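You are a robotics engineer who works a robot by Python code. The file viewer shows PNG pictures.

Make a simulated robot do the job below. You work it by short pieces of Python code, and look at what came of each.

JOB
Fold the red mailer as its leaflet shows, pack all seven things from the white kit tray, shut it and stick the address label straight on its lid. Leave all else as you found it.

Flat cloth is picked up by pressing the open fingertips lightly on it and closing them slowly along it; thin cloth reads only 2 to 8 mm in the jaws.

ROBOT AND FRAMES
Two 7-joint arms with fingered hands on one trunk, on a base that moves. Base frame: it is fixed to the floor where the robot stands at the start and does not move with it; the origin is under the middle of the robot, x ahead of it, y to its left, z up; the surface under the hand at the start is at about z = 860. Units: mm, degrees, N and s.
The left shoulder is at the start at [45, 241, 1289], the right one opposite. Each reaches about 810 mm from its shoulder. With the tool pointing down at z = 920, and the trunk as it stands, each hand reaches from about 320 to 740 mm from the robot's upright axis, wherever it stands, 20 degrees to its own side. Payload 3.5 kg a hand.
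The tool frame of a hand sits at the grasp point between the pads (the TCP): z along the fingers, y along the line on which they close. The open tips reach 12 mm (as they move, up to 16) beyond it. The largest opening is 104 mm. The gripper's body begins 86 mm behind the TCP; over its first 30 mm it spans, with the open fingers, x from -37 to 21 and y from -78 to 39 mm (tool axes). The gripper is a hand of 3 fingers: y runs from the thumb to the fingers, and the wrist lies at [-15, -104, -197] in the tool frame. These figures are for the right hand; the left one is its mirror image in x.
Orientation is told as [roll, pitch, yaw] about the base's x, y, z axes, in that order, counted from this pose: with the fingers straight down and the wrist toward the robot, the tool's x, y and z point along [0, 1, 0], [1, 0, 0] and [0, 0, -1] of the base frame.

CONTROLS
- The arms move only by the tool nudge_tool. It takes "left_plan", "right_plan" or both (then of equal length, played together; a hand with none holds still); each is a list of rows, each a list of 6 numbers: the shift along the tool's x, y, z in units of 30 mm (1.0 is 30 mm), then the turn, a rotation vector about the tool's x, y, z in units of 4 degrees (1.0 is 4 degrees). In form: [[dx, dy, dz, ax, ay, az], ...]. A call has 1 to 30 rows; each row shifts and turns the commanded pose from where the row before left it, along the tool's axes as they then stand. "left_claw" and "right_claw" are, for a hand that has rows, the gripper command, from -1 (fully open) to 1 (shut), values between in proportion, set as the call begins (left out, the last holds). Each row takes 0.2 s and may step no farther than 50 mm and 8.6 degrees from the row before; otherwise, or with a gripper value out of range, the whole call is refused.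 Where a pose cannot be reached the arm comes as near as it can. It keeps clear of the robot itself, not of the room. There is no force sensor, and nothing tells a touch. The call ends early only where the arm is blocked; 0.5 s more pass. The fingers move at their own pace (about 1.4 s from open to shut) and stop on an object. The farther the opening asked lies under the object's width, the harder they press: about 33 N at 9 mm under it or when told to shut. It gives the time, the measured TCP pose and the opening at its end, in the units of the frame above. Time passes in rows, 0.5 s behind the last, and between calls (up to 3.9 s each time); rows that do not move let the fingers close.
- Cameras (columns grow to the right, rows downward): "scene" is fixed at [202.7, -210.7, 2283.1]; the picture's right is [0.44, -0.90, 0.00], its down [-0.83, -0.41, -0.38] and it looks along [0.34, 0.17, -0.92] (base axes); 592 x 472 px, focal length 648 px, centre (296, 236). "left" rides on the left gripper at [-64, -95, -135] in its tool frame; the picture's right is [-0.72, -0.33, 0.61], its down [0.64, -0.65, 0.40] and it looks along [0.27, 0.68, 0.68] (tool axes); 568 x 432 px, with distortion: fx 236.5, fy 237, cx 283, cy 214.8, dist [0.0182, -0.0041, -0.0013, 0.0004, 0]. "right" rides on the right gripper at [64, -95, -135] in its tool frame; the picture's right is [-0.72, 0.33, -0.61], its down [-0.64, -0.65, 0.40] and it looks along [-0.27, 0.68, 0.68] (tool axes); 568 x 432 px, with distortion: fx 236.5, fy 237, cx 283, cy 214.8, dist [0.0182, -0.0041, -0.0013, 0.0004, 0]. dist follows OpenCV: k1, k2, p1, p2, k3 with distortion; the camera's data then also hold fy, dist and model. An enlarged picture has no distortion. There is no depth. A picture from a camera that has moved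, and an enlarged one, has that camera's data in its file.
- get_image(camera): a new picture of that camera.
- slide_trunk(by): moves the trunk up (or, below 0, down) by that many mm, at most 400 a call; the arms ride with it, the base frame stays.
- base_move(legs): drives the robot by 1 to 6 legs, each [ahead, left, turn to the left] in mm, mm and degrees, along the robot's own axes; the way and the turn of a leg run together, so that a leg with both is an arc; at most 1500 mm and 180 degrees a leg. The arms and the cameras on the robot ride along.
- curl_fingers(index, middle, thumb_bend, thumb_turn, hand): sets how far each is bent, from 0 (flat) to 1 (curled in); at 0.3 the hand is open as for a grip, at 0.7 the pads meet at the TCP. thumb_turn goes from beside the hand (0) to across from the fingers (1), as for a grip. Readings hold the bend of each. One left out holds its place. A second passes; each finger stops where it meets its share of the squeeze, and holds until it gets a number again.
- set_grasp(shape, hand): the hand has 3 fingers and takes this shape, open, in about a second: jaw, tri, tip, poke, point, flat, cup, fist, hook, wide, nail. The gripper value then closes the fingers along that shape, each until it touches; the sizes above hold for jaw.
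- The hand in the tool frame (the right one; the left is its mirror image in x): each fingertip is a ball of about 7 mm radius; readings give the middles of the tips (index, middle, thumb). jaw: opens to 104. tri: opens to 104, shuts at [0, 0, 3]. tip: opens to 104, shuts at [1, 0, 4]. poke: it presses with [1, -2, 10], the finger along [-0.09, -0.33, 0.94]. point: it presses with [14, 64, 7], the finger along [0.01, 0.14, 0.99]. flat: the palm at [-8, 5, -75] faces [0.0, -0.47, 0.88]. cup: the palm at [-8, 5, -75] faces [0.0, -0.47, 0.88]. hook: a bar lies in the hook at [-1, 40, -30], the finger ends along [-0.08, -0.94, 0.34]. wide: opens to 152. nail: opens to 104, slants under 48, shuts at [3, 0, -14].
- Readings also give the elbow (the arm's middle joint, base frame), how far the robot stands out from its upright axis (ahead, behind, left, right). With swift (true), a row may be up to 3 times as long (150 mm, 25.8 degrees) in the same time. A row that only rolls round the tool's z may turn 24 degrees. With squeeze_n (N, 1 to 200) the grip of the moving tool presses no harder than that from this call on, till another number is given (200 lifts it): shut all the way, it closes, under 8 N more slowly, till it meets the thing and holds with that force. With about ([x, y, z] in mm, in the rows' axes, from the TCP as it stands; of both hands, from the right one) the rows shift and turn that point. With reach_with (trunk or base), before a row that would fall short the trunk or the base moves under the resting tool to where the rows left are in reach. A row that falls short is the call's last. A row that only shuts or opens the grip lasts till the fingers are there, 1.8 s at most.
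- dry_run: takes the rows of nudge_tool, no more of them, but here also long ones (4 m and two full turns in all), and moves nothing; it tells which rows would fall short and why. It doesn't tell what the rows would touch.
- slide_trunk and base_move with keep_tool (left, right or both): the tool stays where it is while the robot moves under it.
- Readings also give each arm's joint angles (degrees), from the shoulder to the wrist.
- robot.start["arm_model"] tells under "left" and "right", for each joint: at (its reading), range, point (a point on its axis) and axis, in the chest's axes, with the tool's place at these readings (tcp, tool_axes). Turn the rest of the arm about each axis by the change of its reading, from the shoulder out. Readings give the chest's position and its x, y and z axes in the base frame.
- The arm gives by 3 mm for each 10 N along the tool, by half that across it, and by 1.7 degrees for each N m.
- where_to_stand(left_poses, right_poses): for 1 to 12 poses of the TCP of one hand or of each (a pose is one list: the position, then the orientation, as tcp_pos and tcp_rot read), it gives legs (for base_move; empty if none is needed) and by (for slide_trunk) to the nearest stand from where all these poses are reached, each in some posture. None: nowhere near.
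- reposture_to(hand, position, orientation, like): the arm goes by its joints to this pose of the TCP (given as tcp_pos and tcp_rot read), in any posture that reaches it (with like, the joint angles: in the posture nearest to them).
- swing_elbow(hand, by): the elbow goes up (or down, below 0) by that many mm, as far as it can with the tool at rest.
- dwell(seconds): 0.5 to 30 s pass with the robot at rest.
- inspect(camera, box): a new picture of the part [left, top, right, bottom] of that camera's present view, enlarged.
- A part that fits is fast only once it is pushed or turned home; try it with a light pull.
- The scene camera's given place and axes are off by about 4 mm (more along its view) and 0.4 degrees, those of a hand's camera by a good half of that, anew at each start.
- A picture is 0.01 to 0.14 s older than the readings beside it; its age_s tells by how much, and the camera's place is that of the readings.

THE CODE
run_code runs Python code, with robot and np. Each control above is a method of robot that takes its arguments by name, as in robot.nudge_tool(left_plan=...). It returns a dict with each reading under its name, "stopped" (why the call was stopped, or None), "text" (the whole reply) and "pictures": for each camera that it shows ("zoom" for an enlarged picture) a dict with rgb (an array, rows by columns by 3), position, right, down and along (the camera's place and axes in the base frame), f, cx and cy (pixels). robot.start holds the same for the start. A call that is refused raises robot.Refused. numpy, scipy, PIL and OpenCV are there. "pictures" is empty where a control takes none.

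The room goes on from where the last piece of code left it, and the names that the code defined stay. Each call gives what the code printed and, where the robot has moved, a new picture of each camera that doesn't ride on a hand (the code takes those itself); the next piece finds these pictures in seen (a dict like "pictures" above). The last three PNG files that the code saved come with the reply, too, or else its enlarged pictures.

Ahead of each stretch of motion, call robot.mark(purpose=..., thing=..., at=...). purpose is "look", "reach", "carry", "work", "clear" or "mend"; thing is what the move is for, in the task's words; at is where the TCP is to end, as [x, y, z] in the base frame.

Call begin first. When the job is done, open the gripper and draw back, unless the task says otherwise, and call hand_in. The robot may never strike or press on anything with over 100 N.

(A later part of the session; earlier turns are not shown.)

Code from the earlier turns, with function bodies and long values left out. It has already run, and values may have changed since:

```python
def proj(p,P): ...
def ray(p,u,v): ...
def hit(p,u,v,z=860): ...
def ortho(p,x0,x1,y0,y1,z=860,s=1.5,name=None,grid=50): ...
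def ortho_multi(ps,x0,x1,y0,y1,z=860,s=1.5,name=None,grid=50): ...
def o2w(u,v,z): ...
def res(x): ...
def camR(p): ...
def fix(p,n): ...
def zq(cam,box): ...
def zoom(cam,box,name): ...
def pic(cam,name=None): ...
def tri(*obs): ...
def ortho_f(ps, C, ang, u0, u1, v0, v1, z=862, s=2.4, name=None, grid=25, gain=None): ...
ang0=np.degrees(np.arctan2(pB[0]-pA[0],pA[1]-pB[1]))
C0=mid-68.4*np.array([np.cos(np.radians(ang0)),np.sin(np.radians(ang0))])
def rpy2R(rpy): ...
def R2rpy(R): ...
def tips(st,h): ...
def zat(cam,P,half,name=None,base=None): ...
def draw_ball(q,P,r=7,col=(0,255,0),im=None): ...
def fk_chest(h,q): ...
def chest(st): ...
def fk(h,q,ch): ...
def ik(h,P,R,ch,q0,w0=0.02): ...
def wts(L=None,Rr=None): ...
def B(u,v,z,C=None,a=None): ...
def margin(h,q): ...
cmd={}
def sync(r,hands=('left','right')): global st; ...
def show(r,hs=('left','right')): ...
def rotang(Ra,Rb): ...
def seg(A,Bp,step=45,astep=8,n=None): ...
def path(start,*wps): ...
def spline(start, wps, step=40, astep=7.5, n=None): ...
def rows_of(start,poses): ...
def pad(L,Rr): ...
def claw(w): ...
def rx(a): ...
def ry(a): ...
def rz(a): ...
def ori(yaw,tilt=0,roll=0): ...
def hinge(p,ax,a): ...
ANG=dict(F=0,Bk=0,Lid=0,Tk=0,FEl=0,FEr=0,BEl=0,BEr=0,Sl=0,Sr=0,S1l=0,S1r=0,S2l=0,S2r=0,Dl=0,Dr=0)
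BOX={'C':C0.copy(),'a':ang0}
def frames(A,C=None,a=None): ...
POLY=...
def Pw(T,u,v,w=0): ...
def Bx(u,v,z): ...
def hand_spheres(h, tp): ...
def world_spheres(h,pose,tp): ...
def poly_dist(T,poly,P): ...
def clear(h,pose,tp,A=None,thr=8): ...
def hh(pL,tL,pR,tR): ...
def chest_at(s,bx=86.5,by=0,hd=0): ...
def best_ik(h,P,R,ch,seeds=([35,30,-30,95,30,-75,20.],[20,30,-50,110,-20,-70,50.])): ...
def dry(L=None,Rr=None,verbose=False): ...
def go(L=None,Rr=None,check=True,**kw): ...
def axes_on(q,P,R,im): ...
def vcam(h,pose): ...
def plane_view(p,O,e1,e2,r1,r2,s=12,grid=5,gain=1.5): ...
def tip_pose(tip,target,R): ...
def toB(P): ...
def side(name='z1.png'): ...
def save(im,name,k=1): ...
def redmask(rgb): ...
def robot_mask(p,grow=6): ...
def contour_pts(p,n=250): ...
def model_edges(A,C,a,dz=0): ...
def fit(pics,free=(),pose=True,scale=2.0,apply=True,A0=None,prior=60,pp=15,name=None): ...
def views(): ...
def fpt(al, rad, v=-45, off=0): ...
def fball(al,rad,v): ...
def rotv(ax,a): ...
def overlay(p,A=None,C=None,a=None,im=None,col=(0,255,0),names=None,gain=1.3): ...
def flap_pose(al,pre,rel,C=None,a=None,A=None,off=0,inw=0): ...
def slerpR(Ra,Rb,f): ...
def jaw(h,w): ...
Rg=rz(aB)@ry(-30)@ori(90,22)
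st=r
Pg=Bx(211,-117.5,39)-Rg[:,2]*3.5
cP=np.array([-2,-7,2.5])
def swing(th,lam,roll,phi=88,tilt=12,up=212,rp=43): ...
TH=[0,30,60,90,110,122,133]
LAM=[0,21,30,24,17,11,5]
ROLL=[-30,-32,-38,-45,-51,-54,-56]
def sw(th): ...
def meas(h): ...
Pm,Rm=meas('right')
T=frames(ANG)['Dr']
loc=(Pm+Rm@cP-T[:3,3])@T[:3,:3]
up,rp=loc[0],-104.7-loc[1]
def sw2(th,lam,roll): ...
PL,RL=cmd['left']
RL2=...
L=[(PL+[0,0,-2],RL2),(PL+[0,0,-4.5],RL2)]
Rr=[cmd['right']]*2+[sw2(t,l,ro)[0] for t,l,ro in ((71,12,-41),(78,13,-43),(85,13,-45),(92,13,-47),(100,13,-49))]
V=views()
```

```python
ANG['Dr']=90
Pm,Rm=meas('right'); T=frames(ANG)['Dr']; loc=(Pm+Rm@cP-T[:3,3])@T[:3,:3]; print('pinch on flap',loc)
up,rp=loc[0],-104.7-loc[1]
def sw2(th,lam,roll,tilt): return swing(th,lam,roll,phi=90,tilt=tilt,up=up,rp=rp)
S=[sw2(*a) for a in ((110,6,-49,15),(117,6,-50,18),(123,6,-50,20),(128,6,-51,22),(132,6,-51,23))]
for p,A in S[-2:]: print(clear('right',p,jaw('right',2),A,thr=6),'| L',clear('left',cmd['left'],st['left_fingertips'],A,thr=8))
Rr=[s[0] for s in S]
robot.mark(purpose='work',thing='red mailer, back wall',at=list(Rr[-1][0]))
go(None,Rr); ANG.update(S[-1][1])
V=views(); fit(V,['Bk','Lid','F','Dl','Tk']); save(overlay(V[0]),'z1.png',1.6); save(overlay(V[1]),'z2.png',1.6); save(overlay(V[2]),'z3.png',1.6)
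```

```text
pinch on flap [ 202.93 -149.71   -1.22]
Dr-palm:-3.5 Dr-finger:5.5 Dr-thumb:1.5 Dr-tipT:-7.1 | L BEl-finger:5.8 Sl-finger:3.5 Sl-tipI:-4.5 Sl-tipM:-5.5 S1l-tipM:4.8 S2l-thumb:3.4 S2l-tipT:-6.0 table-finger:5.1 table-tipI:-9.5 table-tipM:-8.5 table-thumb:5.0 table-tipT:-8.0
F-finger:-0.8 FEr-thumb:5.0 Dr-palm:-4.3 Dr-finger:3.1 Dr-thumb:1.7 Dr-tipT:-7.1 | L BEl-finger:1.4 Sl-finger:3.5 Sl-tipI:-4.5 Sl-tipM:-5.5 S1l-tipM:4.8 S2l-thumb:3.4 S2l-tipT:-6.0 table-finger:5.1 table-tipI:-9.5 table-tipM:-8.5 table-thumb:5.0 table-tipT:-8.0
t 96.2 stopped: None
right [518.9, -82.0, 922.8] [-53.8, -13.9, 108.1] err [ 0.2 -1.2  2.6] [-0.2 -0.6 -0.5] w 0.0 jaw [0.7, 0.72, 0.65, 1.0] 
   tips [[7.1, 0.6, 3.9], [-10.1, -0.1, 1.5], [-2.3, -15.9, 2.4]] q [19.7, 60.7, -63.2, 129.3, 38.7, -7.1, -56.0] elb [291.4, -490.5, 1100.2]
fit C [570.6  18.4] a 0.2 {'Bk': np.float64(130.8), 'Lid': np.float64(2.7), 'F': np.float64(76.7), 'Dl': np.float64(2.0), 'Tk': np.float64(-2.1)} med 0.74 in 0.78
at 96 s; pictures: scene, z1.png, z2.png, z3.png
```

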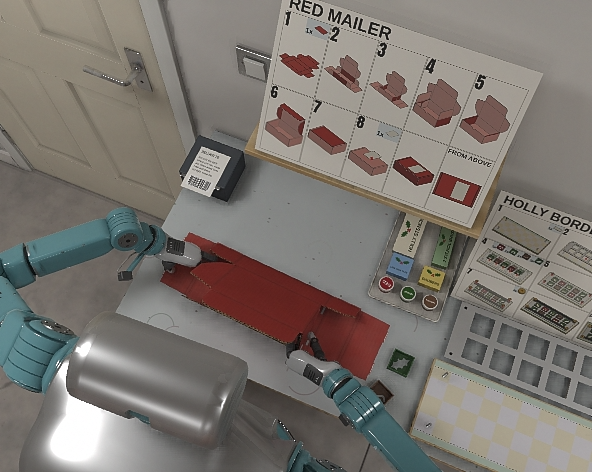

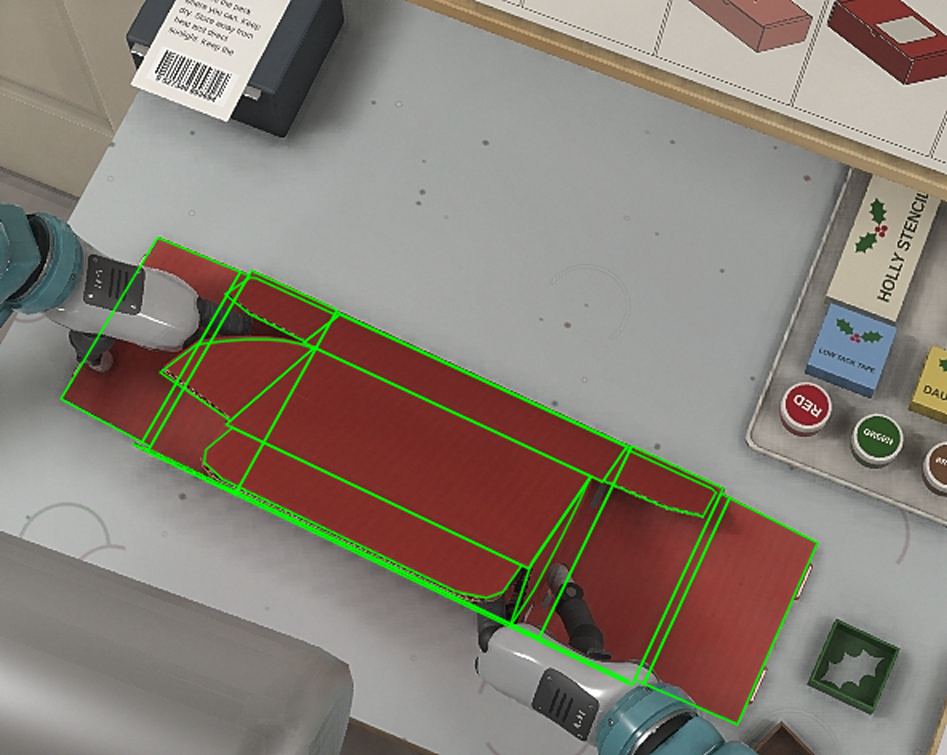

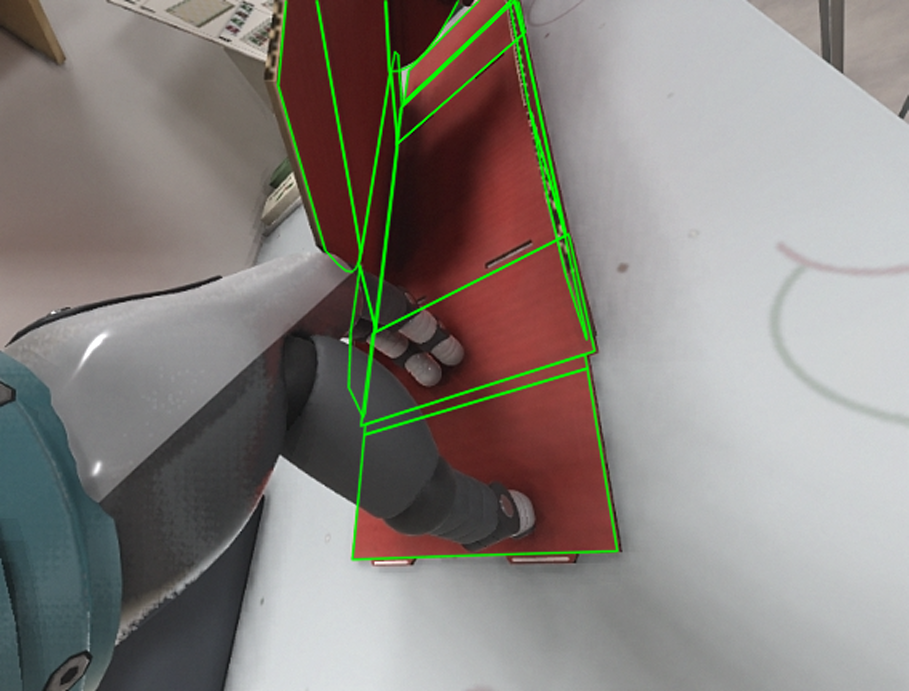

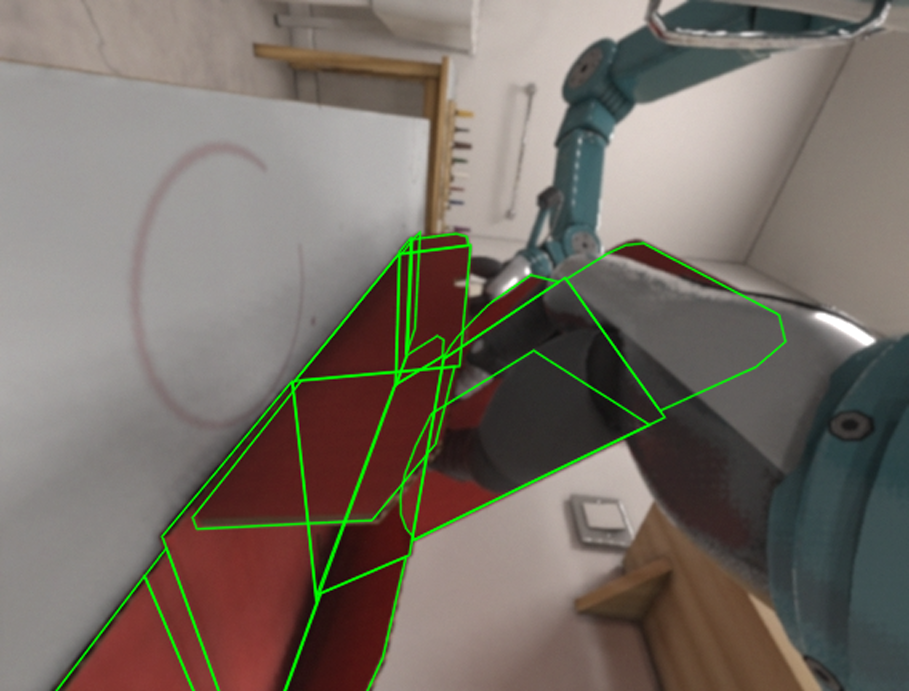

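```python
go(None,[sw2(134.5,6,-51,23)[0]],quiet=True)
st=robot.dwell(seconds=6)
S=[sw2(*a) for a in ((126,5,-50,21),(116,4,-49,18),(106,3,-47,16),(96,2,-45,15),(86,0,-43,15),(77,-1,-41,15),(72,-2,-40,15))]
Rr=[s[0] for s in S]
robot.mark(purpose='work',thing='red mailer, back wall',at=list(Rr[-1][0]))
go(None,Rr,quiet=True); ANG.update(S[-1][1])
PR,RR=cmd['right']
Rr=[(PR,RR),(PR+[-2,-4,0],RR),(PR+[-8,-12,2],RR),(PR+[-26,-22,6],RR),(PR+[-52,-32,8],RR)]
robot.mark(purpose='clear',thing='red mailer, lid flap',at=list(Rr[-1][0]))
go(None,Rr,rc=claw(56),squeeze_n=200)
V=views(); fit(V,['Bk','Lid','F','Dl','Dr','Tk'],A0=dict(ANG,Dr=50)); save(overlay(V[0]),'z1.png',1.6); save(overlay(V[1]),'z2.png',1.6); save(overlay(V[2]),'z3.png',1.6)
```

```text
t 108.0 stopped: None
right [588.5, -112.1, 1010.0] [-41.5, -11.6, 100.0] err [ 0.1 -0.1  2.2] [ 0.3 -0.5 -0.1] w 56.0 jaw [0.48, 0.49, 0.48, 1.0] 
   tips [[6.4, 35.5, 3.7], [-12.0, 35.6, 3.8], [0.4, -35.5, 3.3]] q [40.0, 62.4, -54.3, 132.4, 66.2, -31.7, -50.5] elb [341.1, -497.3, 1136.7]
fit C [571.   18.1] a 0.29 {'Bk': np.float64(67.7), 'Lid': np.float64(1.9), 'F': np.float64(73.6), 'Dl': np.float64(-1.3), 'Dr': np.float64(55.4), 'Tk': np.float64(-0.5)} med 0.64 in 0.82
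at 108 s; pictures: scene, z1.png, z2.png, z3.png
```

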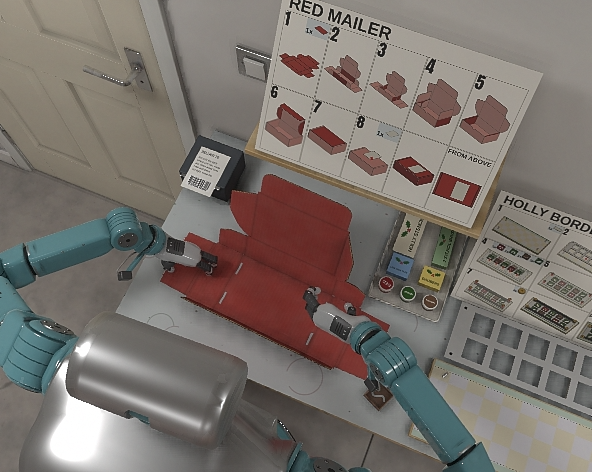

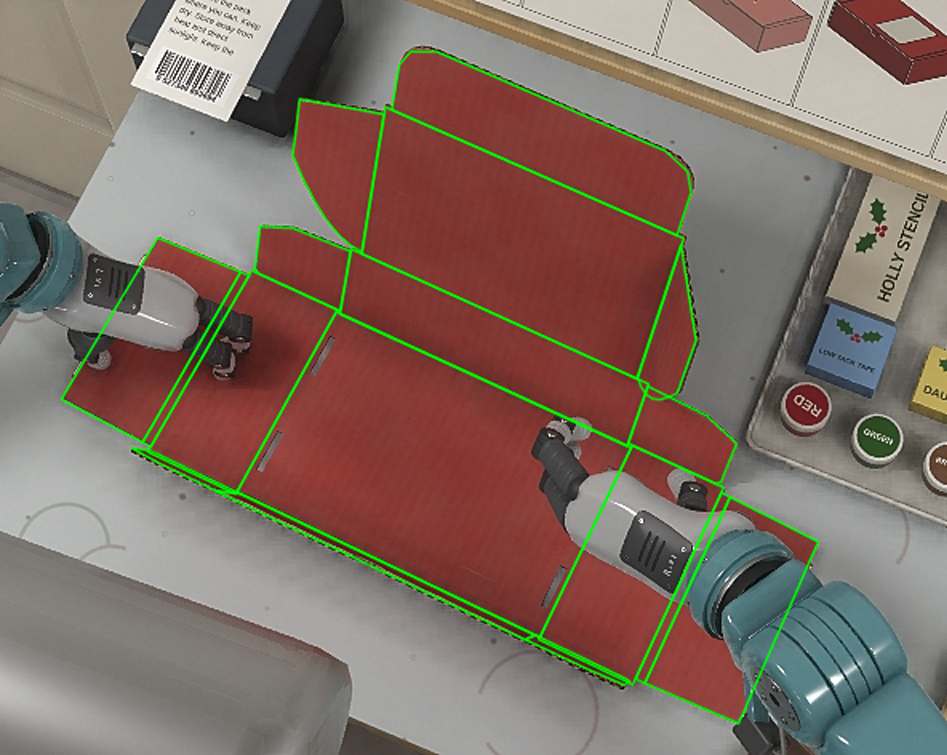

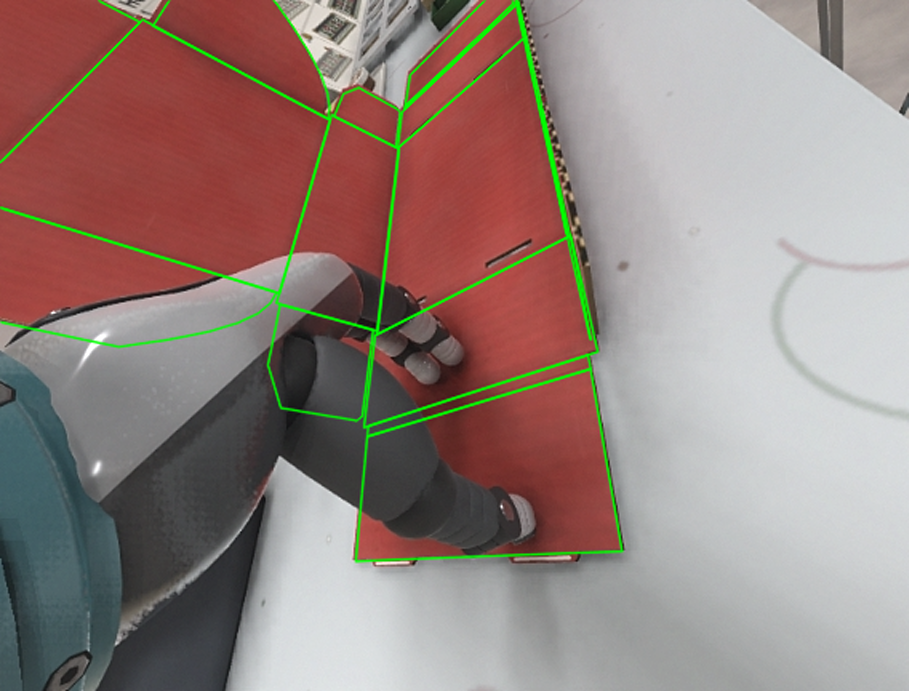

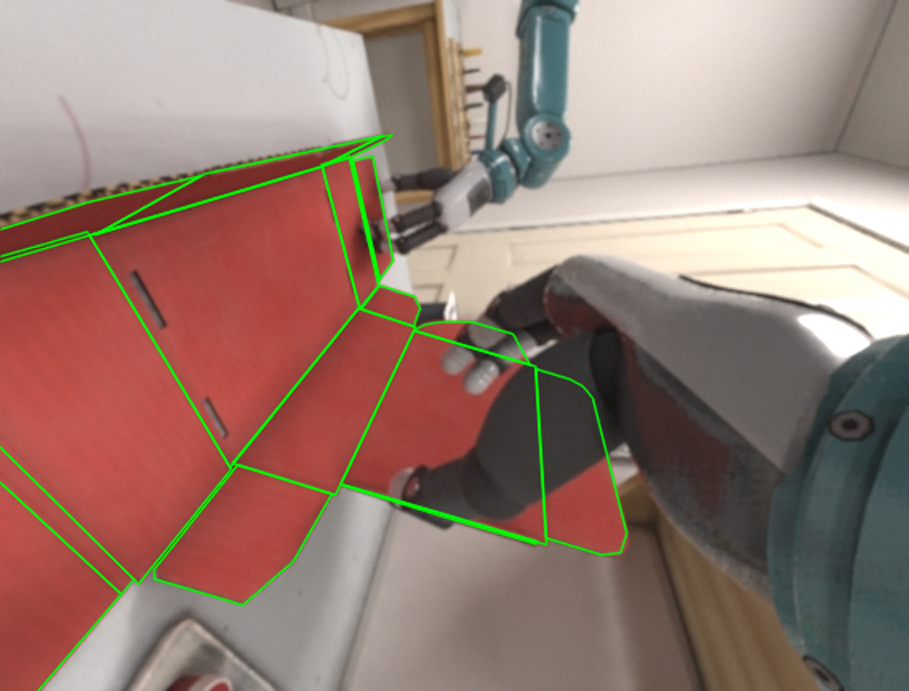

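```python
SH={'right':[[4,2,3.5],[-11,1.5,1.5],[0,-10,3]],'left':[[-4,2,3.5],[11,1.5,1.5],[0,-10,3]]}
def push_pose(h,panel,A,pt,R,tp,ref=None,extra=0):
    T=frames(A)[panel]; n=-T[:3,2]; ref=np.mean(tp,0) if ref is None else ref
    S,rr,nm=hand_spheres(h,tp); keep=np.array([k.startswith('tip') or k in('finger','thumb') for k in nm])
    for off in np.arange(40,0,-0.5):
        p=tip_pose(ref,Pw(T,*pt)+n*off,R); P=p[0]+S@R.T
        if (poly_dist(T,POLY[panel],P[keep])-rr[keep]-1.1).min()<=0: break
    return tip_pose(ref,Pw(T,*pt)+n*(off-extra),R)
def ear_path(h,which,angs,d=52,hgt=33,tilt=32):
    k=h[0]; s=1 if k=='l' else -1; sg=1 if which=='B' else -1; name=which+'E'+k; wall='Bk' if which=='B' else 'F'; out=[]
    for e in angs:
        A=dict(ANG); A[name]=e; A[wall]=ANG[wall]+9*min(e/60,1)*np.cos(np.radians(e))
        roll=sg*np.interp(e,[0,90],[14,0]); R=rz(BOX['a'])@ry(roll)@ori(-s*90,tilt)
        out.append((push_pose(h,name,A,(sg*(74.3+hgt),s*(113+d)),R,SH[h]),A))
    return out
ch=chest(st); q=st['right_joint angles']
for which in 'BF':
    for p,A in ear_path('right',which,[0,30,60,90,115,135]):
        q,e=best_ik('right',*p,ch,seeds=[q]); print(which,toB(p[0]).round(),q.round(),round(e,1),clear('right',p,SH['right'],A,thr=6))
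```

```text
B [ 107. -165.   26.] [ 51.  21. -36.  39. 110. -87. -88.] 0.0 BEr-finger:-0.1
B [  84. -173.   35.] [ 42.  29. -33.  58. 111. -83. -84.] 0.0 BEr-finger:0.2
B [  55. -167.   45.] [ 34.  34. -31.  75. 111. -77. -82.] 0.0 BEr-finger:0.2
B [  36. -136.   54.] [ 29.  35. -31.  87. 107. -70. -79.] 0.0 BEr-finger:0.0
B [  36. -110.   59.] [ 30.  33. -32.  89. 105. -68. -76.] 0.0 BEr-finger:-0.1
B [ 44. -89.  57.] [ 32.  30. -34.  87. 103. -67. -75.] 0.0 BEr-finger:0.3 BEr-tipM:4.6
F [-108. -165.   29.] [-11.  46. -13. 117. 106. -58. -97.] 0.0 FEr-finger:-0.1 FEr-tipM:5.4
F [ -84. -173.   36.] [ -4.  46. -15. 112. 108. -62. -91.] 0.0 FEr-finger:0.1
F [ -55. -165.   42.] [  6.  43. -19. 107. 108. -65. -84.] 0.0 FEr-finger:-0.1
F [ -36. -138.   51.] [ 14.  40. -24. 104. 105. -66. -76.] 0.0 FEr-finger:0.1
F [ -35. -111.   55.] [ 16.  37. -27. 105. 101. -64. -72.] 0.0 FEr-finger:0.2
F [-43. -89.  54.] [ 15.  35. -29. 107.  98. -62. -69.] 0.0 FEr-finger:0.0 FEr-tipI:4.7
at 108 s; pictures: none, as the robot has not moved
```

```python
E=ear_path('right','B',[0,15,30,45,60,75,90,103,115,126,135])
p0=E[0][0]; Rr=spline(cmd['right'],[(Bx(55,-185,125),rz(BOX['a'])@ry(-12)@ori(90,26)),(Bx(128,-176,80),rz(BOX['a'])@ry(10)@ori(90,32)),(p0[0]+[12,-3,6],p0[1])],step=40)
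for p in Rr: 
    c_=clear('right',p,jaw('right',20),thr=4)
    if c_: print(toB(p[0]).round(),c_)
n0=len(Rr); Rr+=[e[0] for e in E]
PL,RL=cmd['left']; L=[(PL+[0,0,4.5],RL)]
robot.mark(purpose='work',thing='red mailer, right back ear',at=list(Rr[-1][0]))
go(L,Rr,rc=claw(4)); ANG.update(E[-1][1])
V=views(); fit(V,['Bk','Lid','BEr'],pose=False); save(overlay(V[0]),'z1.png',1.6); save(overlay(V[1]),'z2.png',1.6); save(overlay(V[2]),'z3.png',1.6)
```

```text
t 112.3 stopped: None
left [553.6, 223.6, 874.3] [0.5, -0.2, -65.7] err [ 0.8 -2.1  7.8] [-0.4 -0.7  0.2] w 73.4 jaw [0.42, 0.43, 0.41, 0.99] 
   tips [[-6.6, 43.1, 3.9], [10.2, 43.5, 4.4], [-1.2, -43.1, 2.7]] q [21.6, 59.2, -39.1, 115.5, 72.8, -53.3, -31.0] elb [302.6, 492.7, 1106.5]
right [615.6, -70.8, 918.0] [0.0, -32.0, 90.5] err [ 0.1 -0.3  0.9] [0.  0.  0.2] w 4.1 jaw [0.68, 0.67, 0.68, 1.0] 
   tips [[5.9, 8.9, 4.3], [-10.7, 10.6, 5.1], [0.3, -9.9, 3.4]] q [43.7, 39.5, -56.5, 86.4, 121.4, -53.4, -81.7] elb [401.2, -415.4, 1075.1]
fit C [571.   18.1] a 0.29 {'Bk': np.float64(63.6), 'Lid': np.float64(-1.2), 'BEr': np.float64(139.1)} med 0.81 in 0.75
at 113 s; pictures: scene, z1.png, z2.png, z3.png
```

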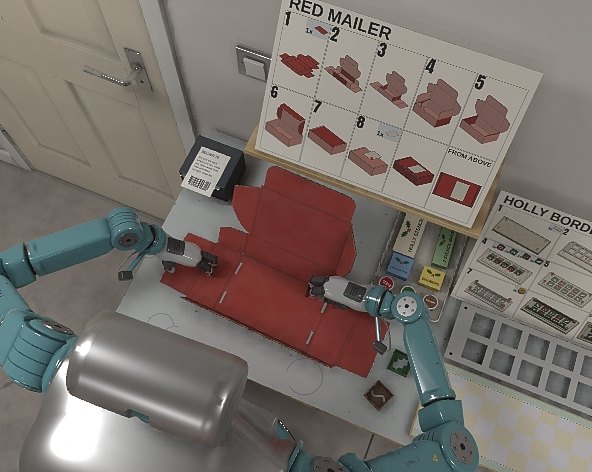

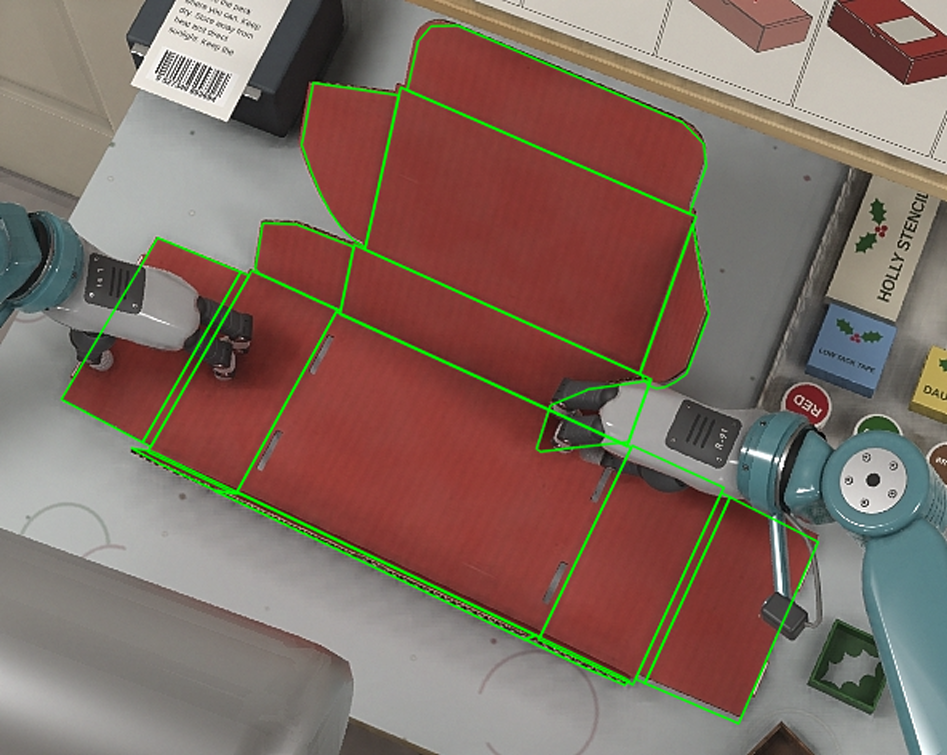

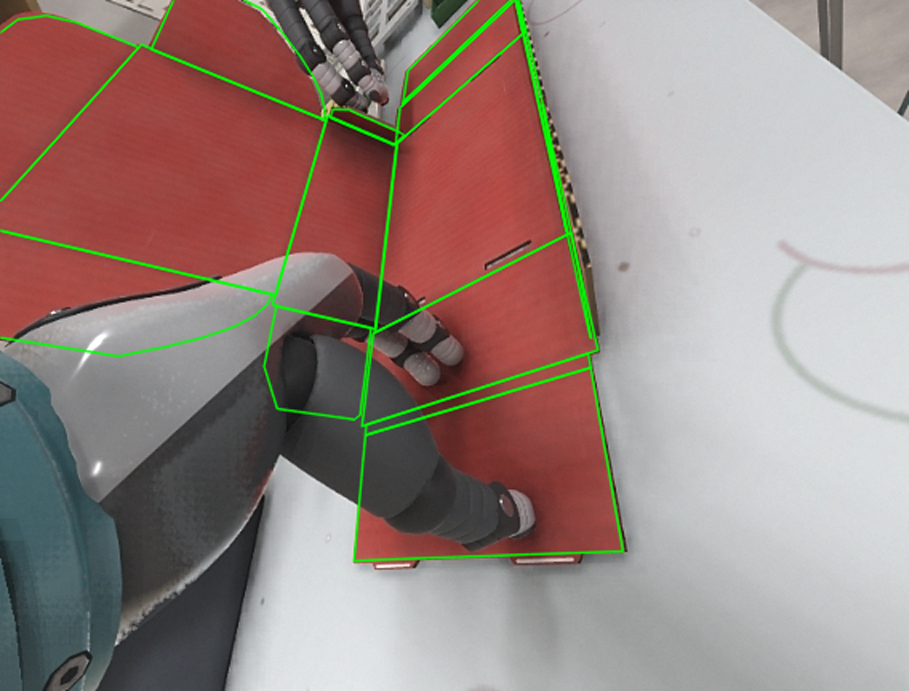

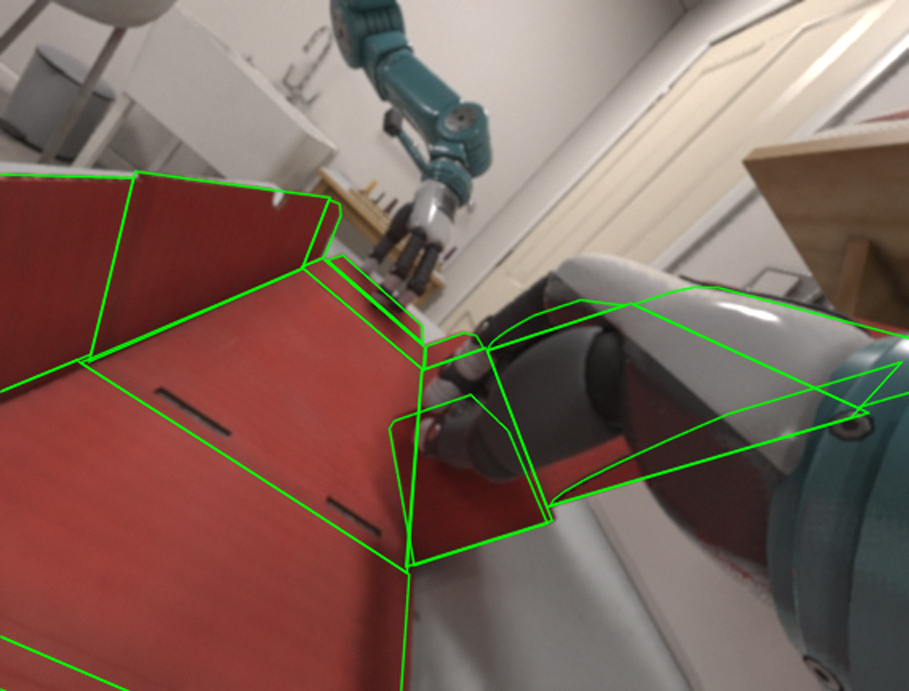

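```python
ANG['Bk']=68; ANG['Lid']=1
E2=ear_path('right','B',[143,151])
robot.mark(purpose='work',thing='red mailer, right back ear',at=list(E2[-1][0][0]))
go(None,[e[0] for e in E2]); q=zat('left',Bx(70,-100,45),60); qr=pic('right')
A,_,_=fit([zq('scene',[150,160,420,390]),pic('left')],['Bk','Lid'],pose=False,apply=False)
im=overlay(q,dict(A,BEr=135),names=['BEr','Bk'],gain=2); im=overlay(q,dict(A,BEr=150),im=im,col=(0,255,255),names=['BEr']); save(im,'z1.png',1.5)
st=robot.dwell(seconds=3)
E3=ear_path('right','B',[135,115,95,78,62]); Rr=[e[0] for e in E3]; Rr+=path(Rr[-1],(Bx(10,-185,70),rz(BOX['a'])@ori(90,32),30))
robot.mark(purpose='clear',thing='red mailer, right back ear',at=list(Rr[-1][0]))
go(None,Rr); ANG['BEr']=80
V=views(); fit(V,['Bk','Lid','BEr','F'],pose=False); save(overlay(V[0]),'z2.png',1.6); save(overlay(V[1]),'z3.png',1.6)
```

```text
t 113.3 stopped: None
right [625.6, -56.6, 913.6] [0.1, -32.0, 90.6] err [-1.3 -0.9  1.9] [-0.   0.1  0.4] w 4.2 jaw [0.68, 0.69, 0.68, 1.0] 
   tips [[5.9, 8.9, 4.3], [-11.3, 8.9, 4.0], [0.3, -9.9, 3.4]] q [45.0, 35.9, -57.1, 82.6, 120.4, -53.7, -81.9] elb [411.2, -396.3, 1072.0]
fit C [571.   18.1] a 0.29 {'Bk': np.float64(61.3), 'Lid': np.float64(0.2)} med 1.31 in 0.77
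t 118.5 stopped: None
right [582.2, -165.9, 930.8] [-0.2, -32.0, 90.4] err [0.3 0.9 0.8] [ 0.  -0.2  0. ] w 4.2 jaw [0.68, 0.69, 0.68, 1.0] 
   tips [[5.9, 8.9, 4.3], [-11.3, 8.9, 4.0], [0.3, -9.9, 3.4]] q [35.5, 54.3, -48.7, 93.3, 129.8, -59.3, -88.7] elb [348.7, -472.3, 1101.9]
fit C [571.   18.1] a 0.29 {'Bk': np.float64(59.3), 'Lid': np.float64(1.2), 'BEr': np.float64(88.3), 'F': np.float64(73.8)} med 1.59 in 0.56
at 119 s; pictures: scene, z1.png, z2.png, z3.png
```

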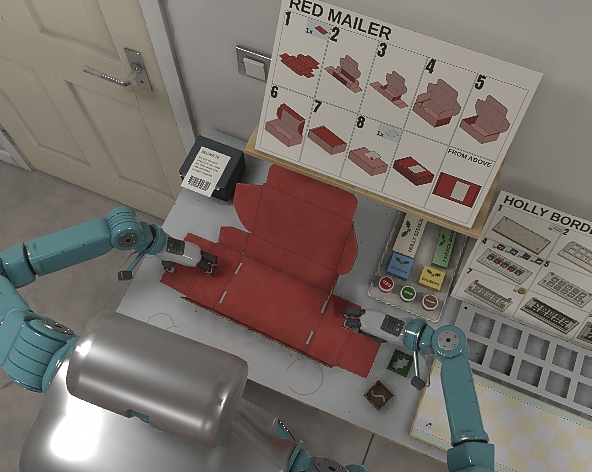

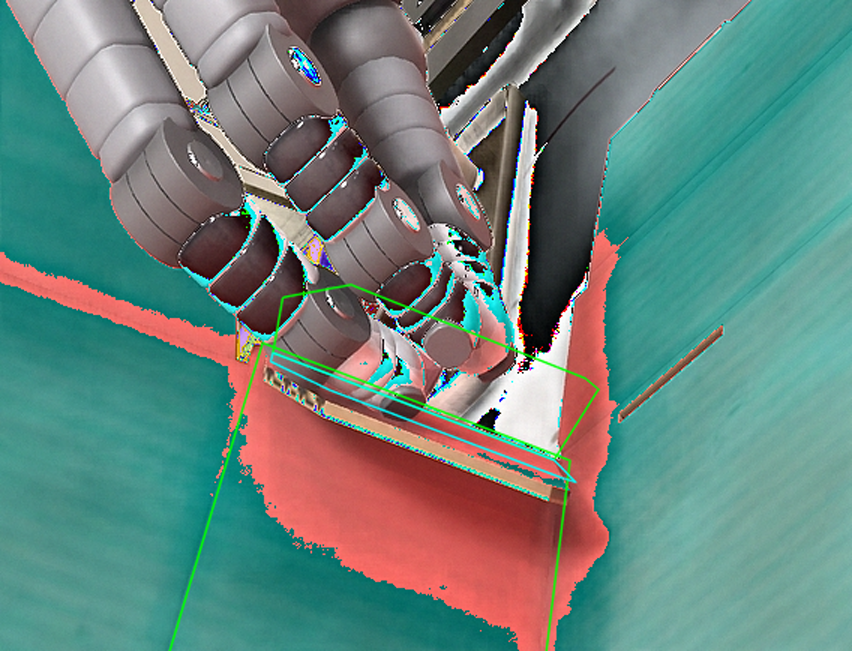

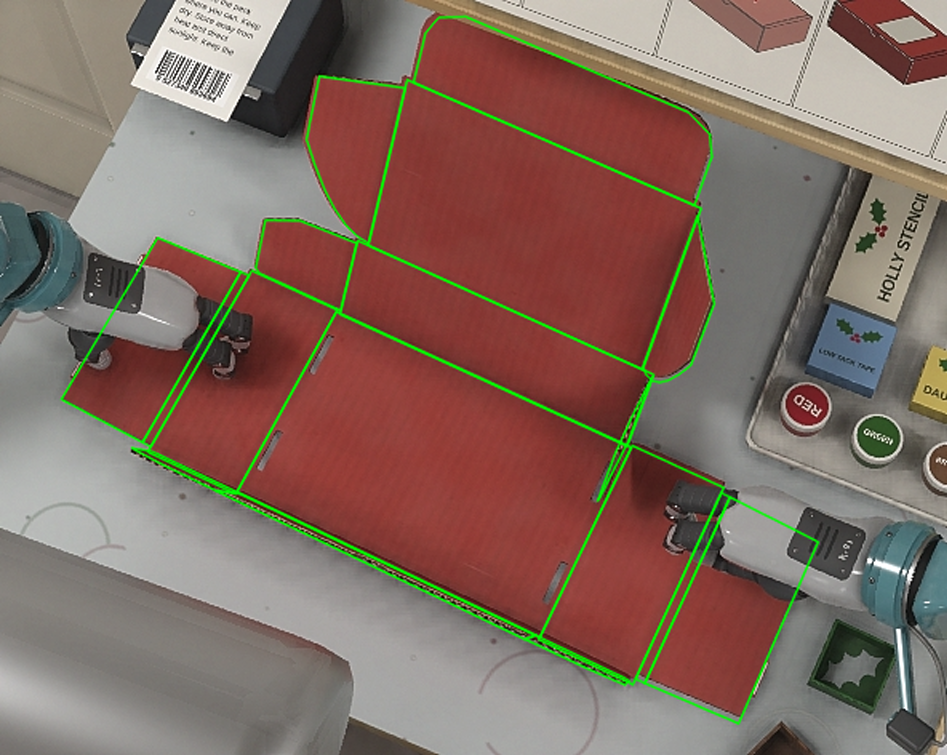

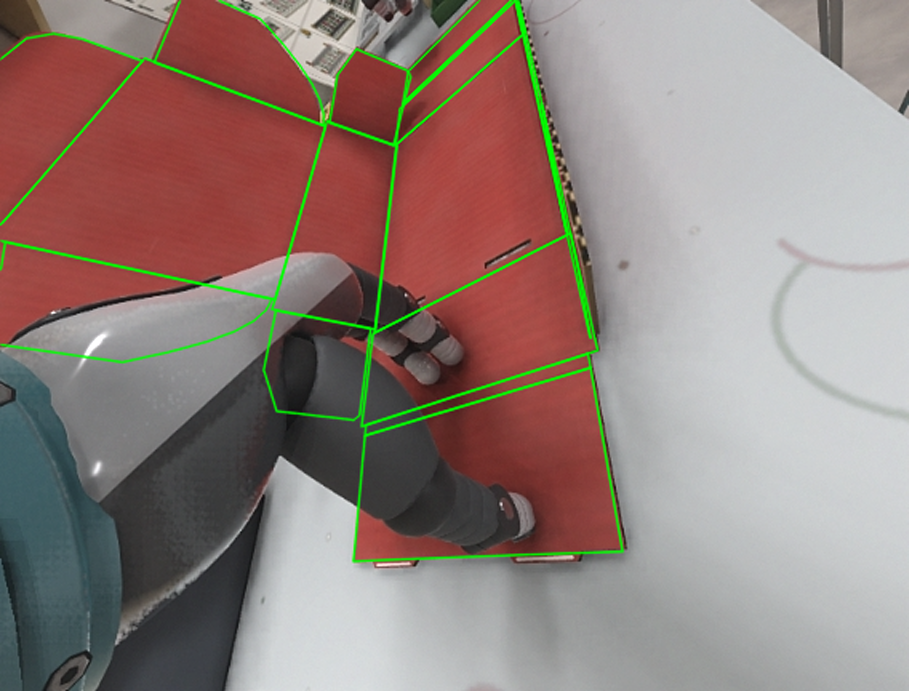

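```python
def overlay_gain(rgb,g): return np.clip(rgb.astype(float)*g,0,255).astype(np.uint8)
_ov=overlay
def overlay(p,A=None,C=None,a=None,im=None,col=(0,255,0),names=None,gain=1.3): return _ov(p,A,C,a,im,col,names,float(gain))
def ear_path(h,which,angs,d=52,hgt=33,tilt=32,give=5):
    k=h[0]; s=1 if k=='l' else -1; sg=1 if which=='B' else -1; name=which+'E'+k; wall='Bk' if which=='B' else 'F'; out=[]
    for e in angs:
        A=dict(ANG); A[name]=e; A[wall]=ANG[wall]+give*min(e/60,1)*np.cos(np.radians(e))
        roll=sg*np.interp(e,[0,90],[14,0]); R=rz(BOX['a'])@ry(roll)@ori(-s*90,tilt)
        out.append((push_pose(h,name,A,(sg*(74.3+hgt),s*(113+d)),R,SH[h]),A))
    return out
E=ear_path('right','F',[0,15,30,45,60,75,90,105,120,133,144,153])
p0=E[0][0]; Rr=spline(cmd['right'],[(Bx(-60,-200,80),rz(BOX['a'])@ry(-6)@ori(90,32)),(Bx(-122,-184,55),p0[1]),(p0[0]+[-10,-3,5],p0[1])],step=40)
for p in Rr: 
    c_=clear('right',p,SH['right'],thr=4)
    if c_: print(toB(p[0]).round(),c_)
Rr+=[e[0] for e in E]
robot.mark(purpose='work',thing='red mailer, right front ear',at=list(Rr[-1][0]))
go(None,Rr); A=E[-1][1]
q=zat('left',Bx(-70,-100,45),70); save(overlay(q,A,names=['FEr','F'],gain=1.6),'z1.png',1.5)
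st=robot.dwell(seconds=3)
E3=ear_path('right','F',[135,115,95,78]); Rr=[e[0] for e in E3]; Rr+=path(Rr[-1],(Bx(-15,-172,62),rz(BOX['a'])@ori(90,26),30))
robot.mark(purpose='clear',thing='red mailer, right front ear',at=list(Rr[-1][0]))
go(None,Rr); ANG['FEr']=88
V=views(); fit(V,['Bk','Lid','BEr','F','FEr']); save(overlay(V[0]),'z2.png',1.6); save(overlay(V[1]),'z3.png',1.6)
```

```text
t 122.4 stopped: None
right [518.5, -56.8, 909.9] [-0.4, -32.0, 90.9] err [ 0.  -1.1  1.4] [ 0.  -0.3  0.4] w 3.8 jaw [0.67, 0.69, 0.68, 1.0] 
   tips [[6.8, 8.8, 3.8], [-11.3, 8.9, 4.0], [0.3, -9.9, 3.4]] q [34.0, 49.1, -60.6, 108.7, 114.9, -39.1, -76.2] elb [353.8, -452.1, 1079.2]
t 127.8 stopped: None
right [555.8, -153.7, 923.1] [-0.4, -26.0, 90.4] err [-1.1  0.3  1.1] [ 0.  -0.4 -0.1] w 5.1 jaw [0.69, 0.69, 0.68, 1.0] 
   tips [[6.6, 9.3, 3.8], [-11.3, 8.9, 4.0], [0.3, -9.9, 3.4]] q [36.6, 57.8, -53.9, 102.8, 122.3, -51.7, -80.8] elb [341.4, -482.2, 1114.6]
fit C [573.8  19.7] a 1.34 {'Bk': np.float64(59.3), 'Lid': np.float64(2.1), 'BEr': np.float64(86.7), 'F': np.float64(67.7), 'FEr': np.float64(85.9)} med 0.58 in 0.85
at 128 s; pictures: scene, z1.png, z2.png, z3.png
```

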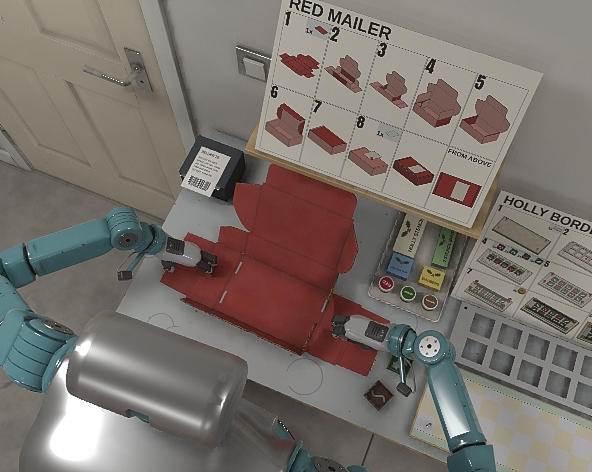

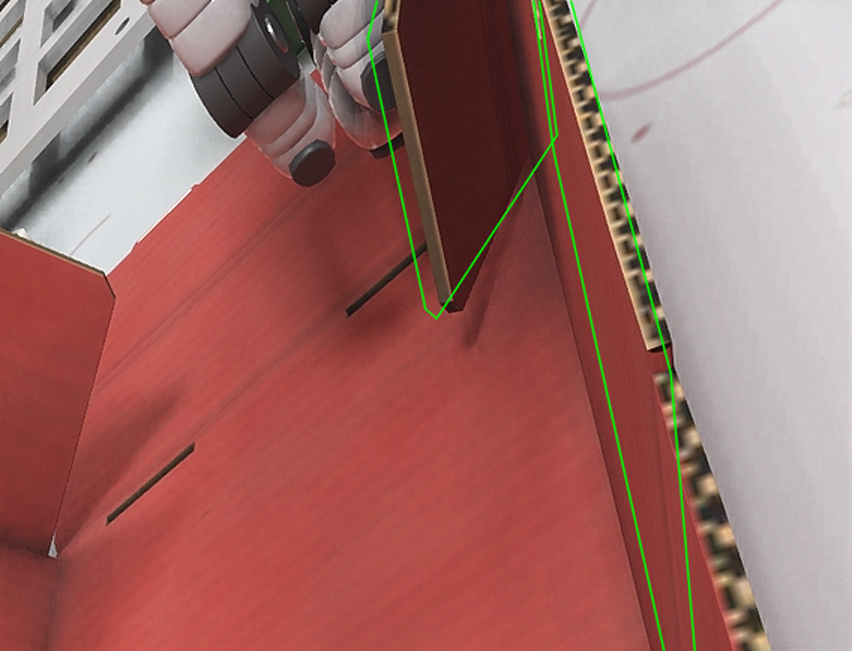

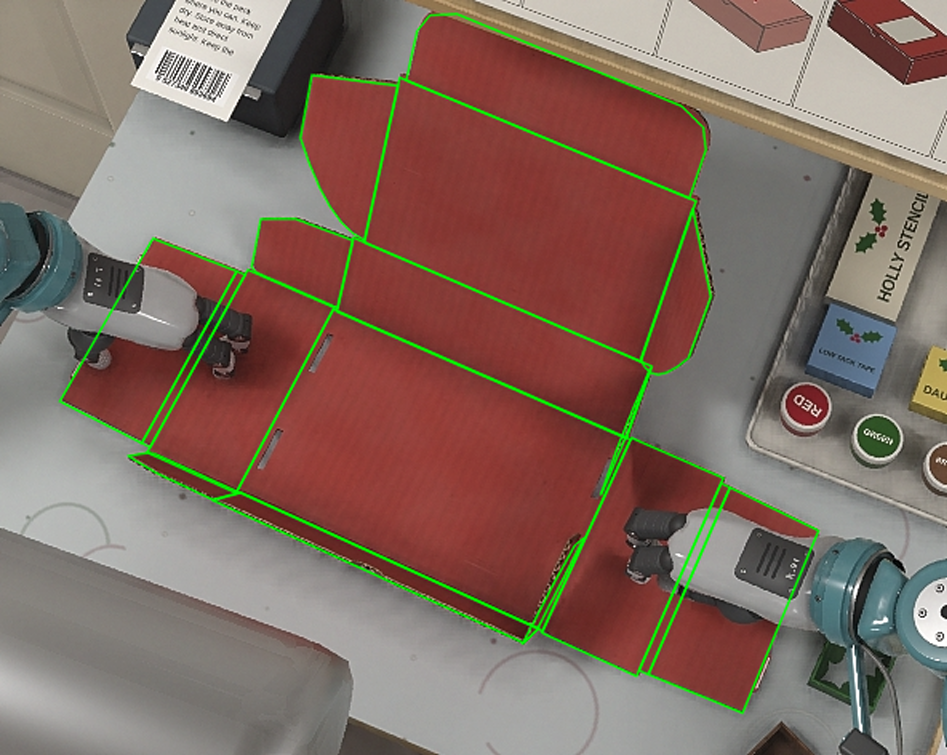

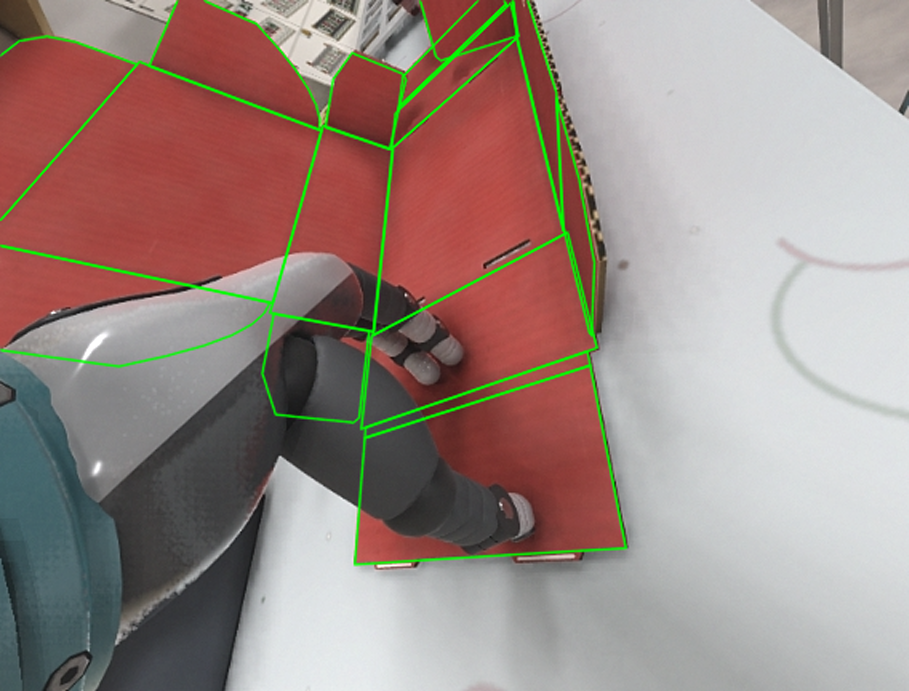

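```python
ENV={'disp':(177,292,208,325,0,73),'label':(143,260,229,306,71,77),'tray':(84,346,-348,-186,0,27),'shelf':(150,360,-340,126,346,362),'leaflet':(155,360,-325,115,362,700),'wall':(354,500,-900,900,-100,1000),
     'green':(-58,-8,-330,-282,0,24),'brown':(-143,-82,-316,-258,0,24),'board':(-190,10,-900,-352,0,42),'holly':(150,360,-900,-352,0,270),'brk':(265,360,-275,-250,262,350),'brk2':(265,360,35,62,262,350)}
def env_clear(h,pose,tp,thr=8,q=None,ch=None):
    P,rr,n=world_spheres(h,pose,tp)
    if q is not None:
        pts=fk(h,q,ch or chest(st))[2]; ex=np.array([pts[5]+(pts[3]-pts[5])*t for t in np.linspace(0,1,7)]); P=np.r_[P,ex]; rr=np.r_[rr,[46]*7]; n=n+['arm']*7
    Q=(P-np.r_[C0,860])@rz(ang0); out={}
    for k,b in list(ENV.items())+[('table',(-192,346,-1200,325,-40,0))]:
        lo=np.array(b[0::2]); hi=np.array(b[1::2]); d=np.linalg.norm(np.maximum(0,np.maximum(lo-Q,Q-hi)),axis=1)-rr
        for i in np.where(d<thr)[0]:
            if k=='table' and n[i] in('tipI','tipM','tipT','finger','thumb'): continue
            out[(k,n[i])]=min(out.get((k,n[i]),99),round(float(d[i]),1))
    return ' '.join(f'{a}-{b}:{v}' for (a,b),v in out.items())
def ear_path(h,which,angs,d=52,hgt=33,tilt=32,give=5,yaw0=90,roll0=14):
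    k=h[0]; s=1 if k=='l' else -1; sg=1 if which=='B' else -1; name=which+'E'+k; wall='Bk' if which=='B' else 'F'; out=[]
    for e in angs:
        A=dict(ANG); A[name]=e; A[wall]=ANG[wall]+give*min(e/60,1)*np.cos(np.radians(e))
        roll=sg*np.interp(e,[0,90],[roll0,0]); R=rz(BOX['a'])@ry(roll)@ori(-s*np.interp(e,[0,90],[yaw0,90]),tilt)
        out.append((push_pose(h,name,A,(sg*(74.3+hgt),s*(113+np.interp(e,[0,60],[d,52]))),R,SH[h]),A))
    return out
RRh=ori(BOX['a']+78,0.7); PRh=Bx(-5,-35,7)
print(clear('right',(PRh,RRh),jaw('right',60),thr=15))
q=st['left_joint angles']; ch=chest(st)
for which,kw in (('B',dict(d=56,tilt=30,yaw0=70,roll0=8)),('F',{})):
    for p,A in ear_path('left',which,[0,30,60,90,125,158],**kw):
        q,e=best_ik('left',*p,ch,seeds=[q]); print(which,toB(p[0]).round(),q.round(),round(e,1),clear('left',p,SH['left'],A,thr=6),'|',env_clear('left',p,SH['left'],15),hh(p,SH['left'],(PRh,RRh),jaw('right',60))[0])
```

```text
base-finger:8.3 base-tipI:-5.1 base-tipM:-5.1 base-thumb:7.3 base-tipT:-5.1 FEr-thumb:14.9 table-finger:9.9 table-tipI:-3.5 table-tipM:-3.5 table-thumb:8.9 table-tipT:-3.5
B [111. 168.  20.] [ 31.  34. -25.  72. 103. -64. -72.] 0.0 BEl-finger:0.0 BEl-thumb:3.2 Dl-finger:4.1 | label-palm:13.0 142
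B [ 91. 176.  32.] [ 30.  36. -24.  74. 106. -70. -77.] 0.0 BEl-finger:-0.2 |  138
B [ 65. 171.  46.] [ 28.  38. -23.  79. 108. -74. -80.] 0.0 BEl-finger:0.0 |  123
B [ 44. 138.  59.] [ 28.  37. -25.  85. 107. -75. -79.] 0.0 BEl-finger:0.1 |  91
B [45. 99. 61.] [ 30.  33. -28.  88. 103. -71. -75.] 0.0 BEl-finger:-0.0 |  57
B [65. 69. 50.] [ 33.  28. -31.  81. 101. -70. -76.] 0.0 BEl-finger:2.3 BEl-tipM:0.2 |  39
F [-114.  165.   24.] [ -18.   40.   -1.  115.  106.  -67. -100.] 0.0 FEl-finger:0.1 |  146
F [-92. 175.  34.] [-11.  42.  -3. 111. 108. -70. -94.] 0.0 FEl-finger:-0.2 |  140
F [-61. 168.  45.] [ -1.  42.  -7. 106. 108. -73. -86.] 0.0 FEl-finger:-0.1 |  121
F [-41. 137.  54.] [  8.  38. -13. 104. 104. -73. -77.] 0.0 FEl-finger:0.2 |  88
F [-42.  99.  57.] [ 10.  35. -17. 107. 100. -70. -72.] 0.0 FEl-finger:-0.2 |  56
F [-63.  70.  48.] [  7.  33. -20. 111.  95. -67. -70.] 0.0 FEl-finger:1.2 FEl-tipI:0.1 FEl-tipT:4.8 |  43
at 128 s; pictures: none, as the robot has not moved
```

```python
aB=BOX['a']; PRh=Bx(-5,-38,7)
Rr=spline(cmd['right'],[(Bx(-8,-150,112),ori(aB+84,14)),(Bx(-5,-62,105),ori(aB+80,5)),(Bx(-5,-40,45),RRh),(PRh+[0,0,12],RRh)],step=42); Rr+=path(Rr[-1],(PRh,RRh,6))
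for p in Rr:
    c_=clear('right',p,jaw('right',60),thr=5)
    if 'E' in c_: print(toB(p[0]).round(),c_)
robot.mark(purpose='reach',thing='red mailer, hold the base',at=list(PRh))
go(None,Rr,rc=claw(60))
kwB=dict(d=56,tilt=30,yaw0=68,roll0=6)
E=ear_path('left','B',[0,15,30,45,60,75,90,105,120,133,145,156],**kwB); p0=E[0][0]; PL,RL=cmd['left']
L=spline(cmd['left'],[(PL+[2,2,22],RL),(Bx(45,222,52),rz(aB)@ori(-60,20)),(Bx(108,208,38),rz(aB)@ry(2)@ori(-60,28)),(p0[0]+[11,8,4],p0[1])],step=32)
for i,p in enumerate(L):
    tp=jaw('left',max(4,72-15*i)); print(toB(p[0]).round(),clear('left',p,tp,thr=5),'|',env_clear('left',p,tp,12))
```

```text
t 129.9 stopped: None
right [569.0, -15.0, 874.4] [-0.3, -0.5, 79.4] err [-0.7  3.4  7.4] [-0.3 -0.3  0.1] w 58.1 jaw [0.47, 0.47, 0.49, 0.99] 
   tips [[5.6, 36.4, 3.6], [-11.7, 37.5, 3.9], [1.1, -38.5, 3.1]] q [55.8, 32.1, -77.9, 105.1, 62.9, -51.9, -11.9] elb [446.9, -375.1, 1092.3]
[-12. 210.  33.]  | 
[  4. 215.  44.]  | 
[ 28. 221.  51.]  | 
[ 54. 221.  51.]  | 
[ 88. 216.  45.]  | 
[112. 205.  36.]  | 
[122. 175.  24.] Dl-finger:2.6 | label-palm:6.3
at 130 s; pictures: scene
```

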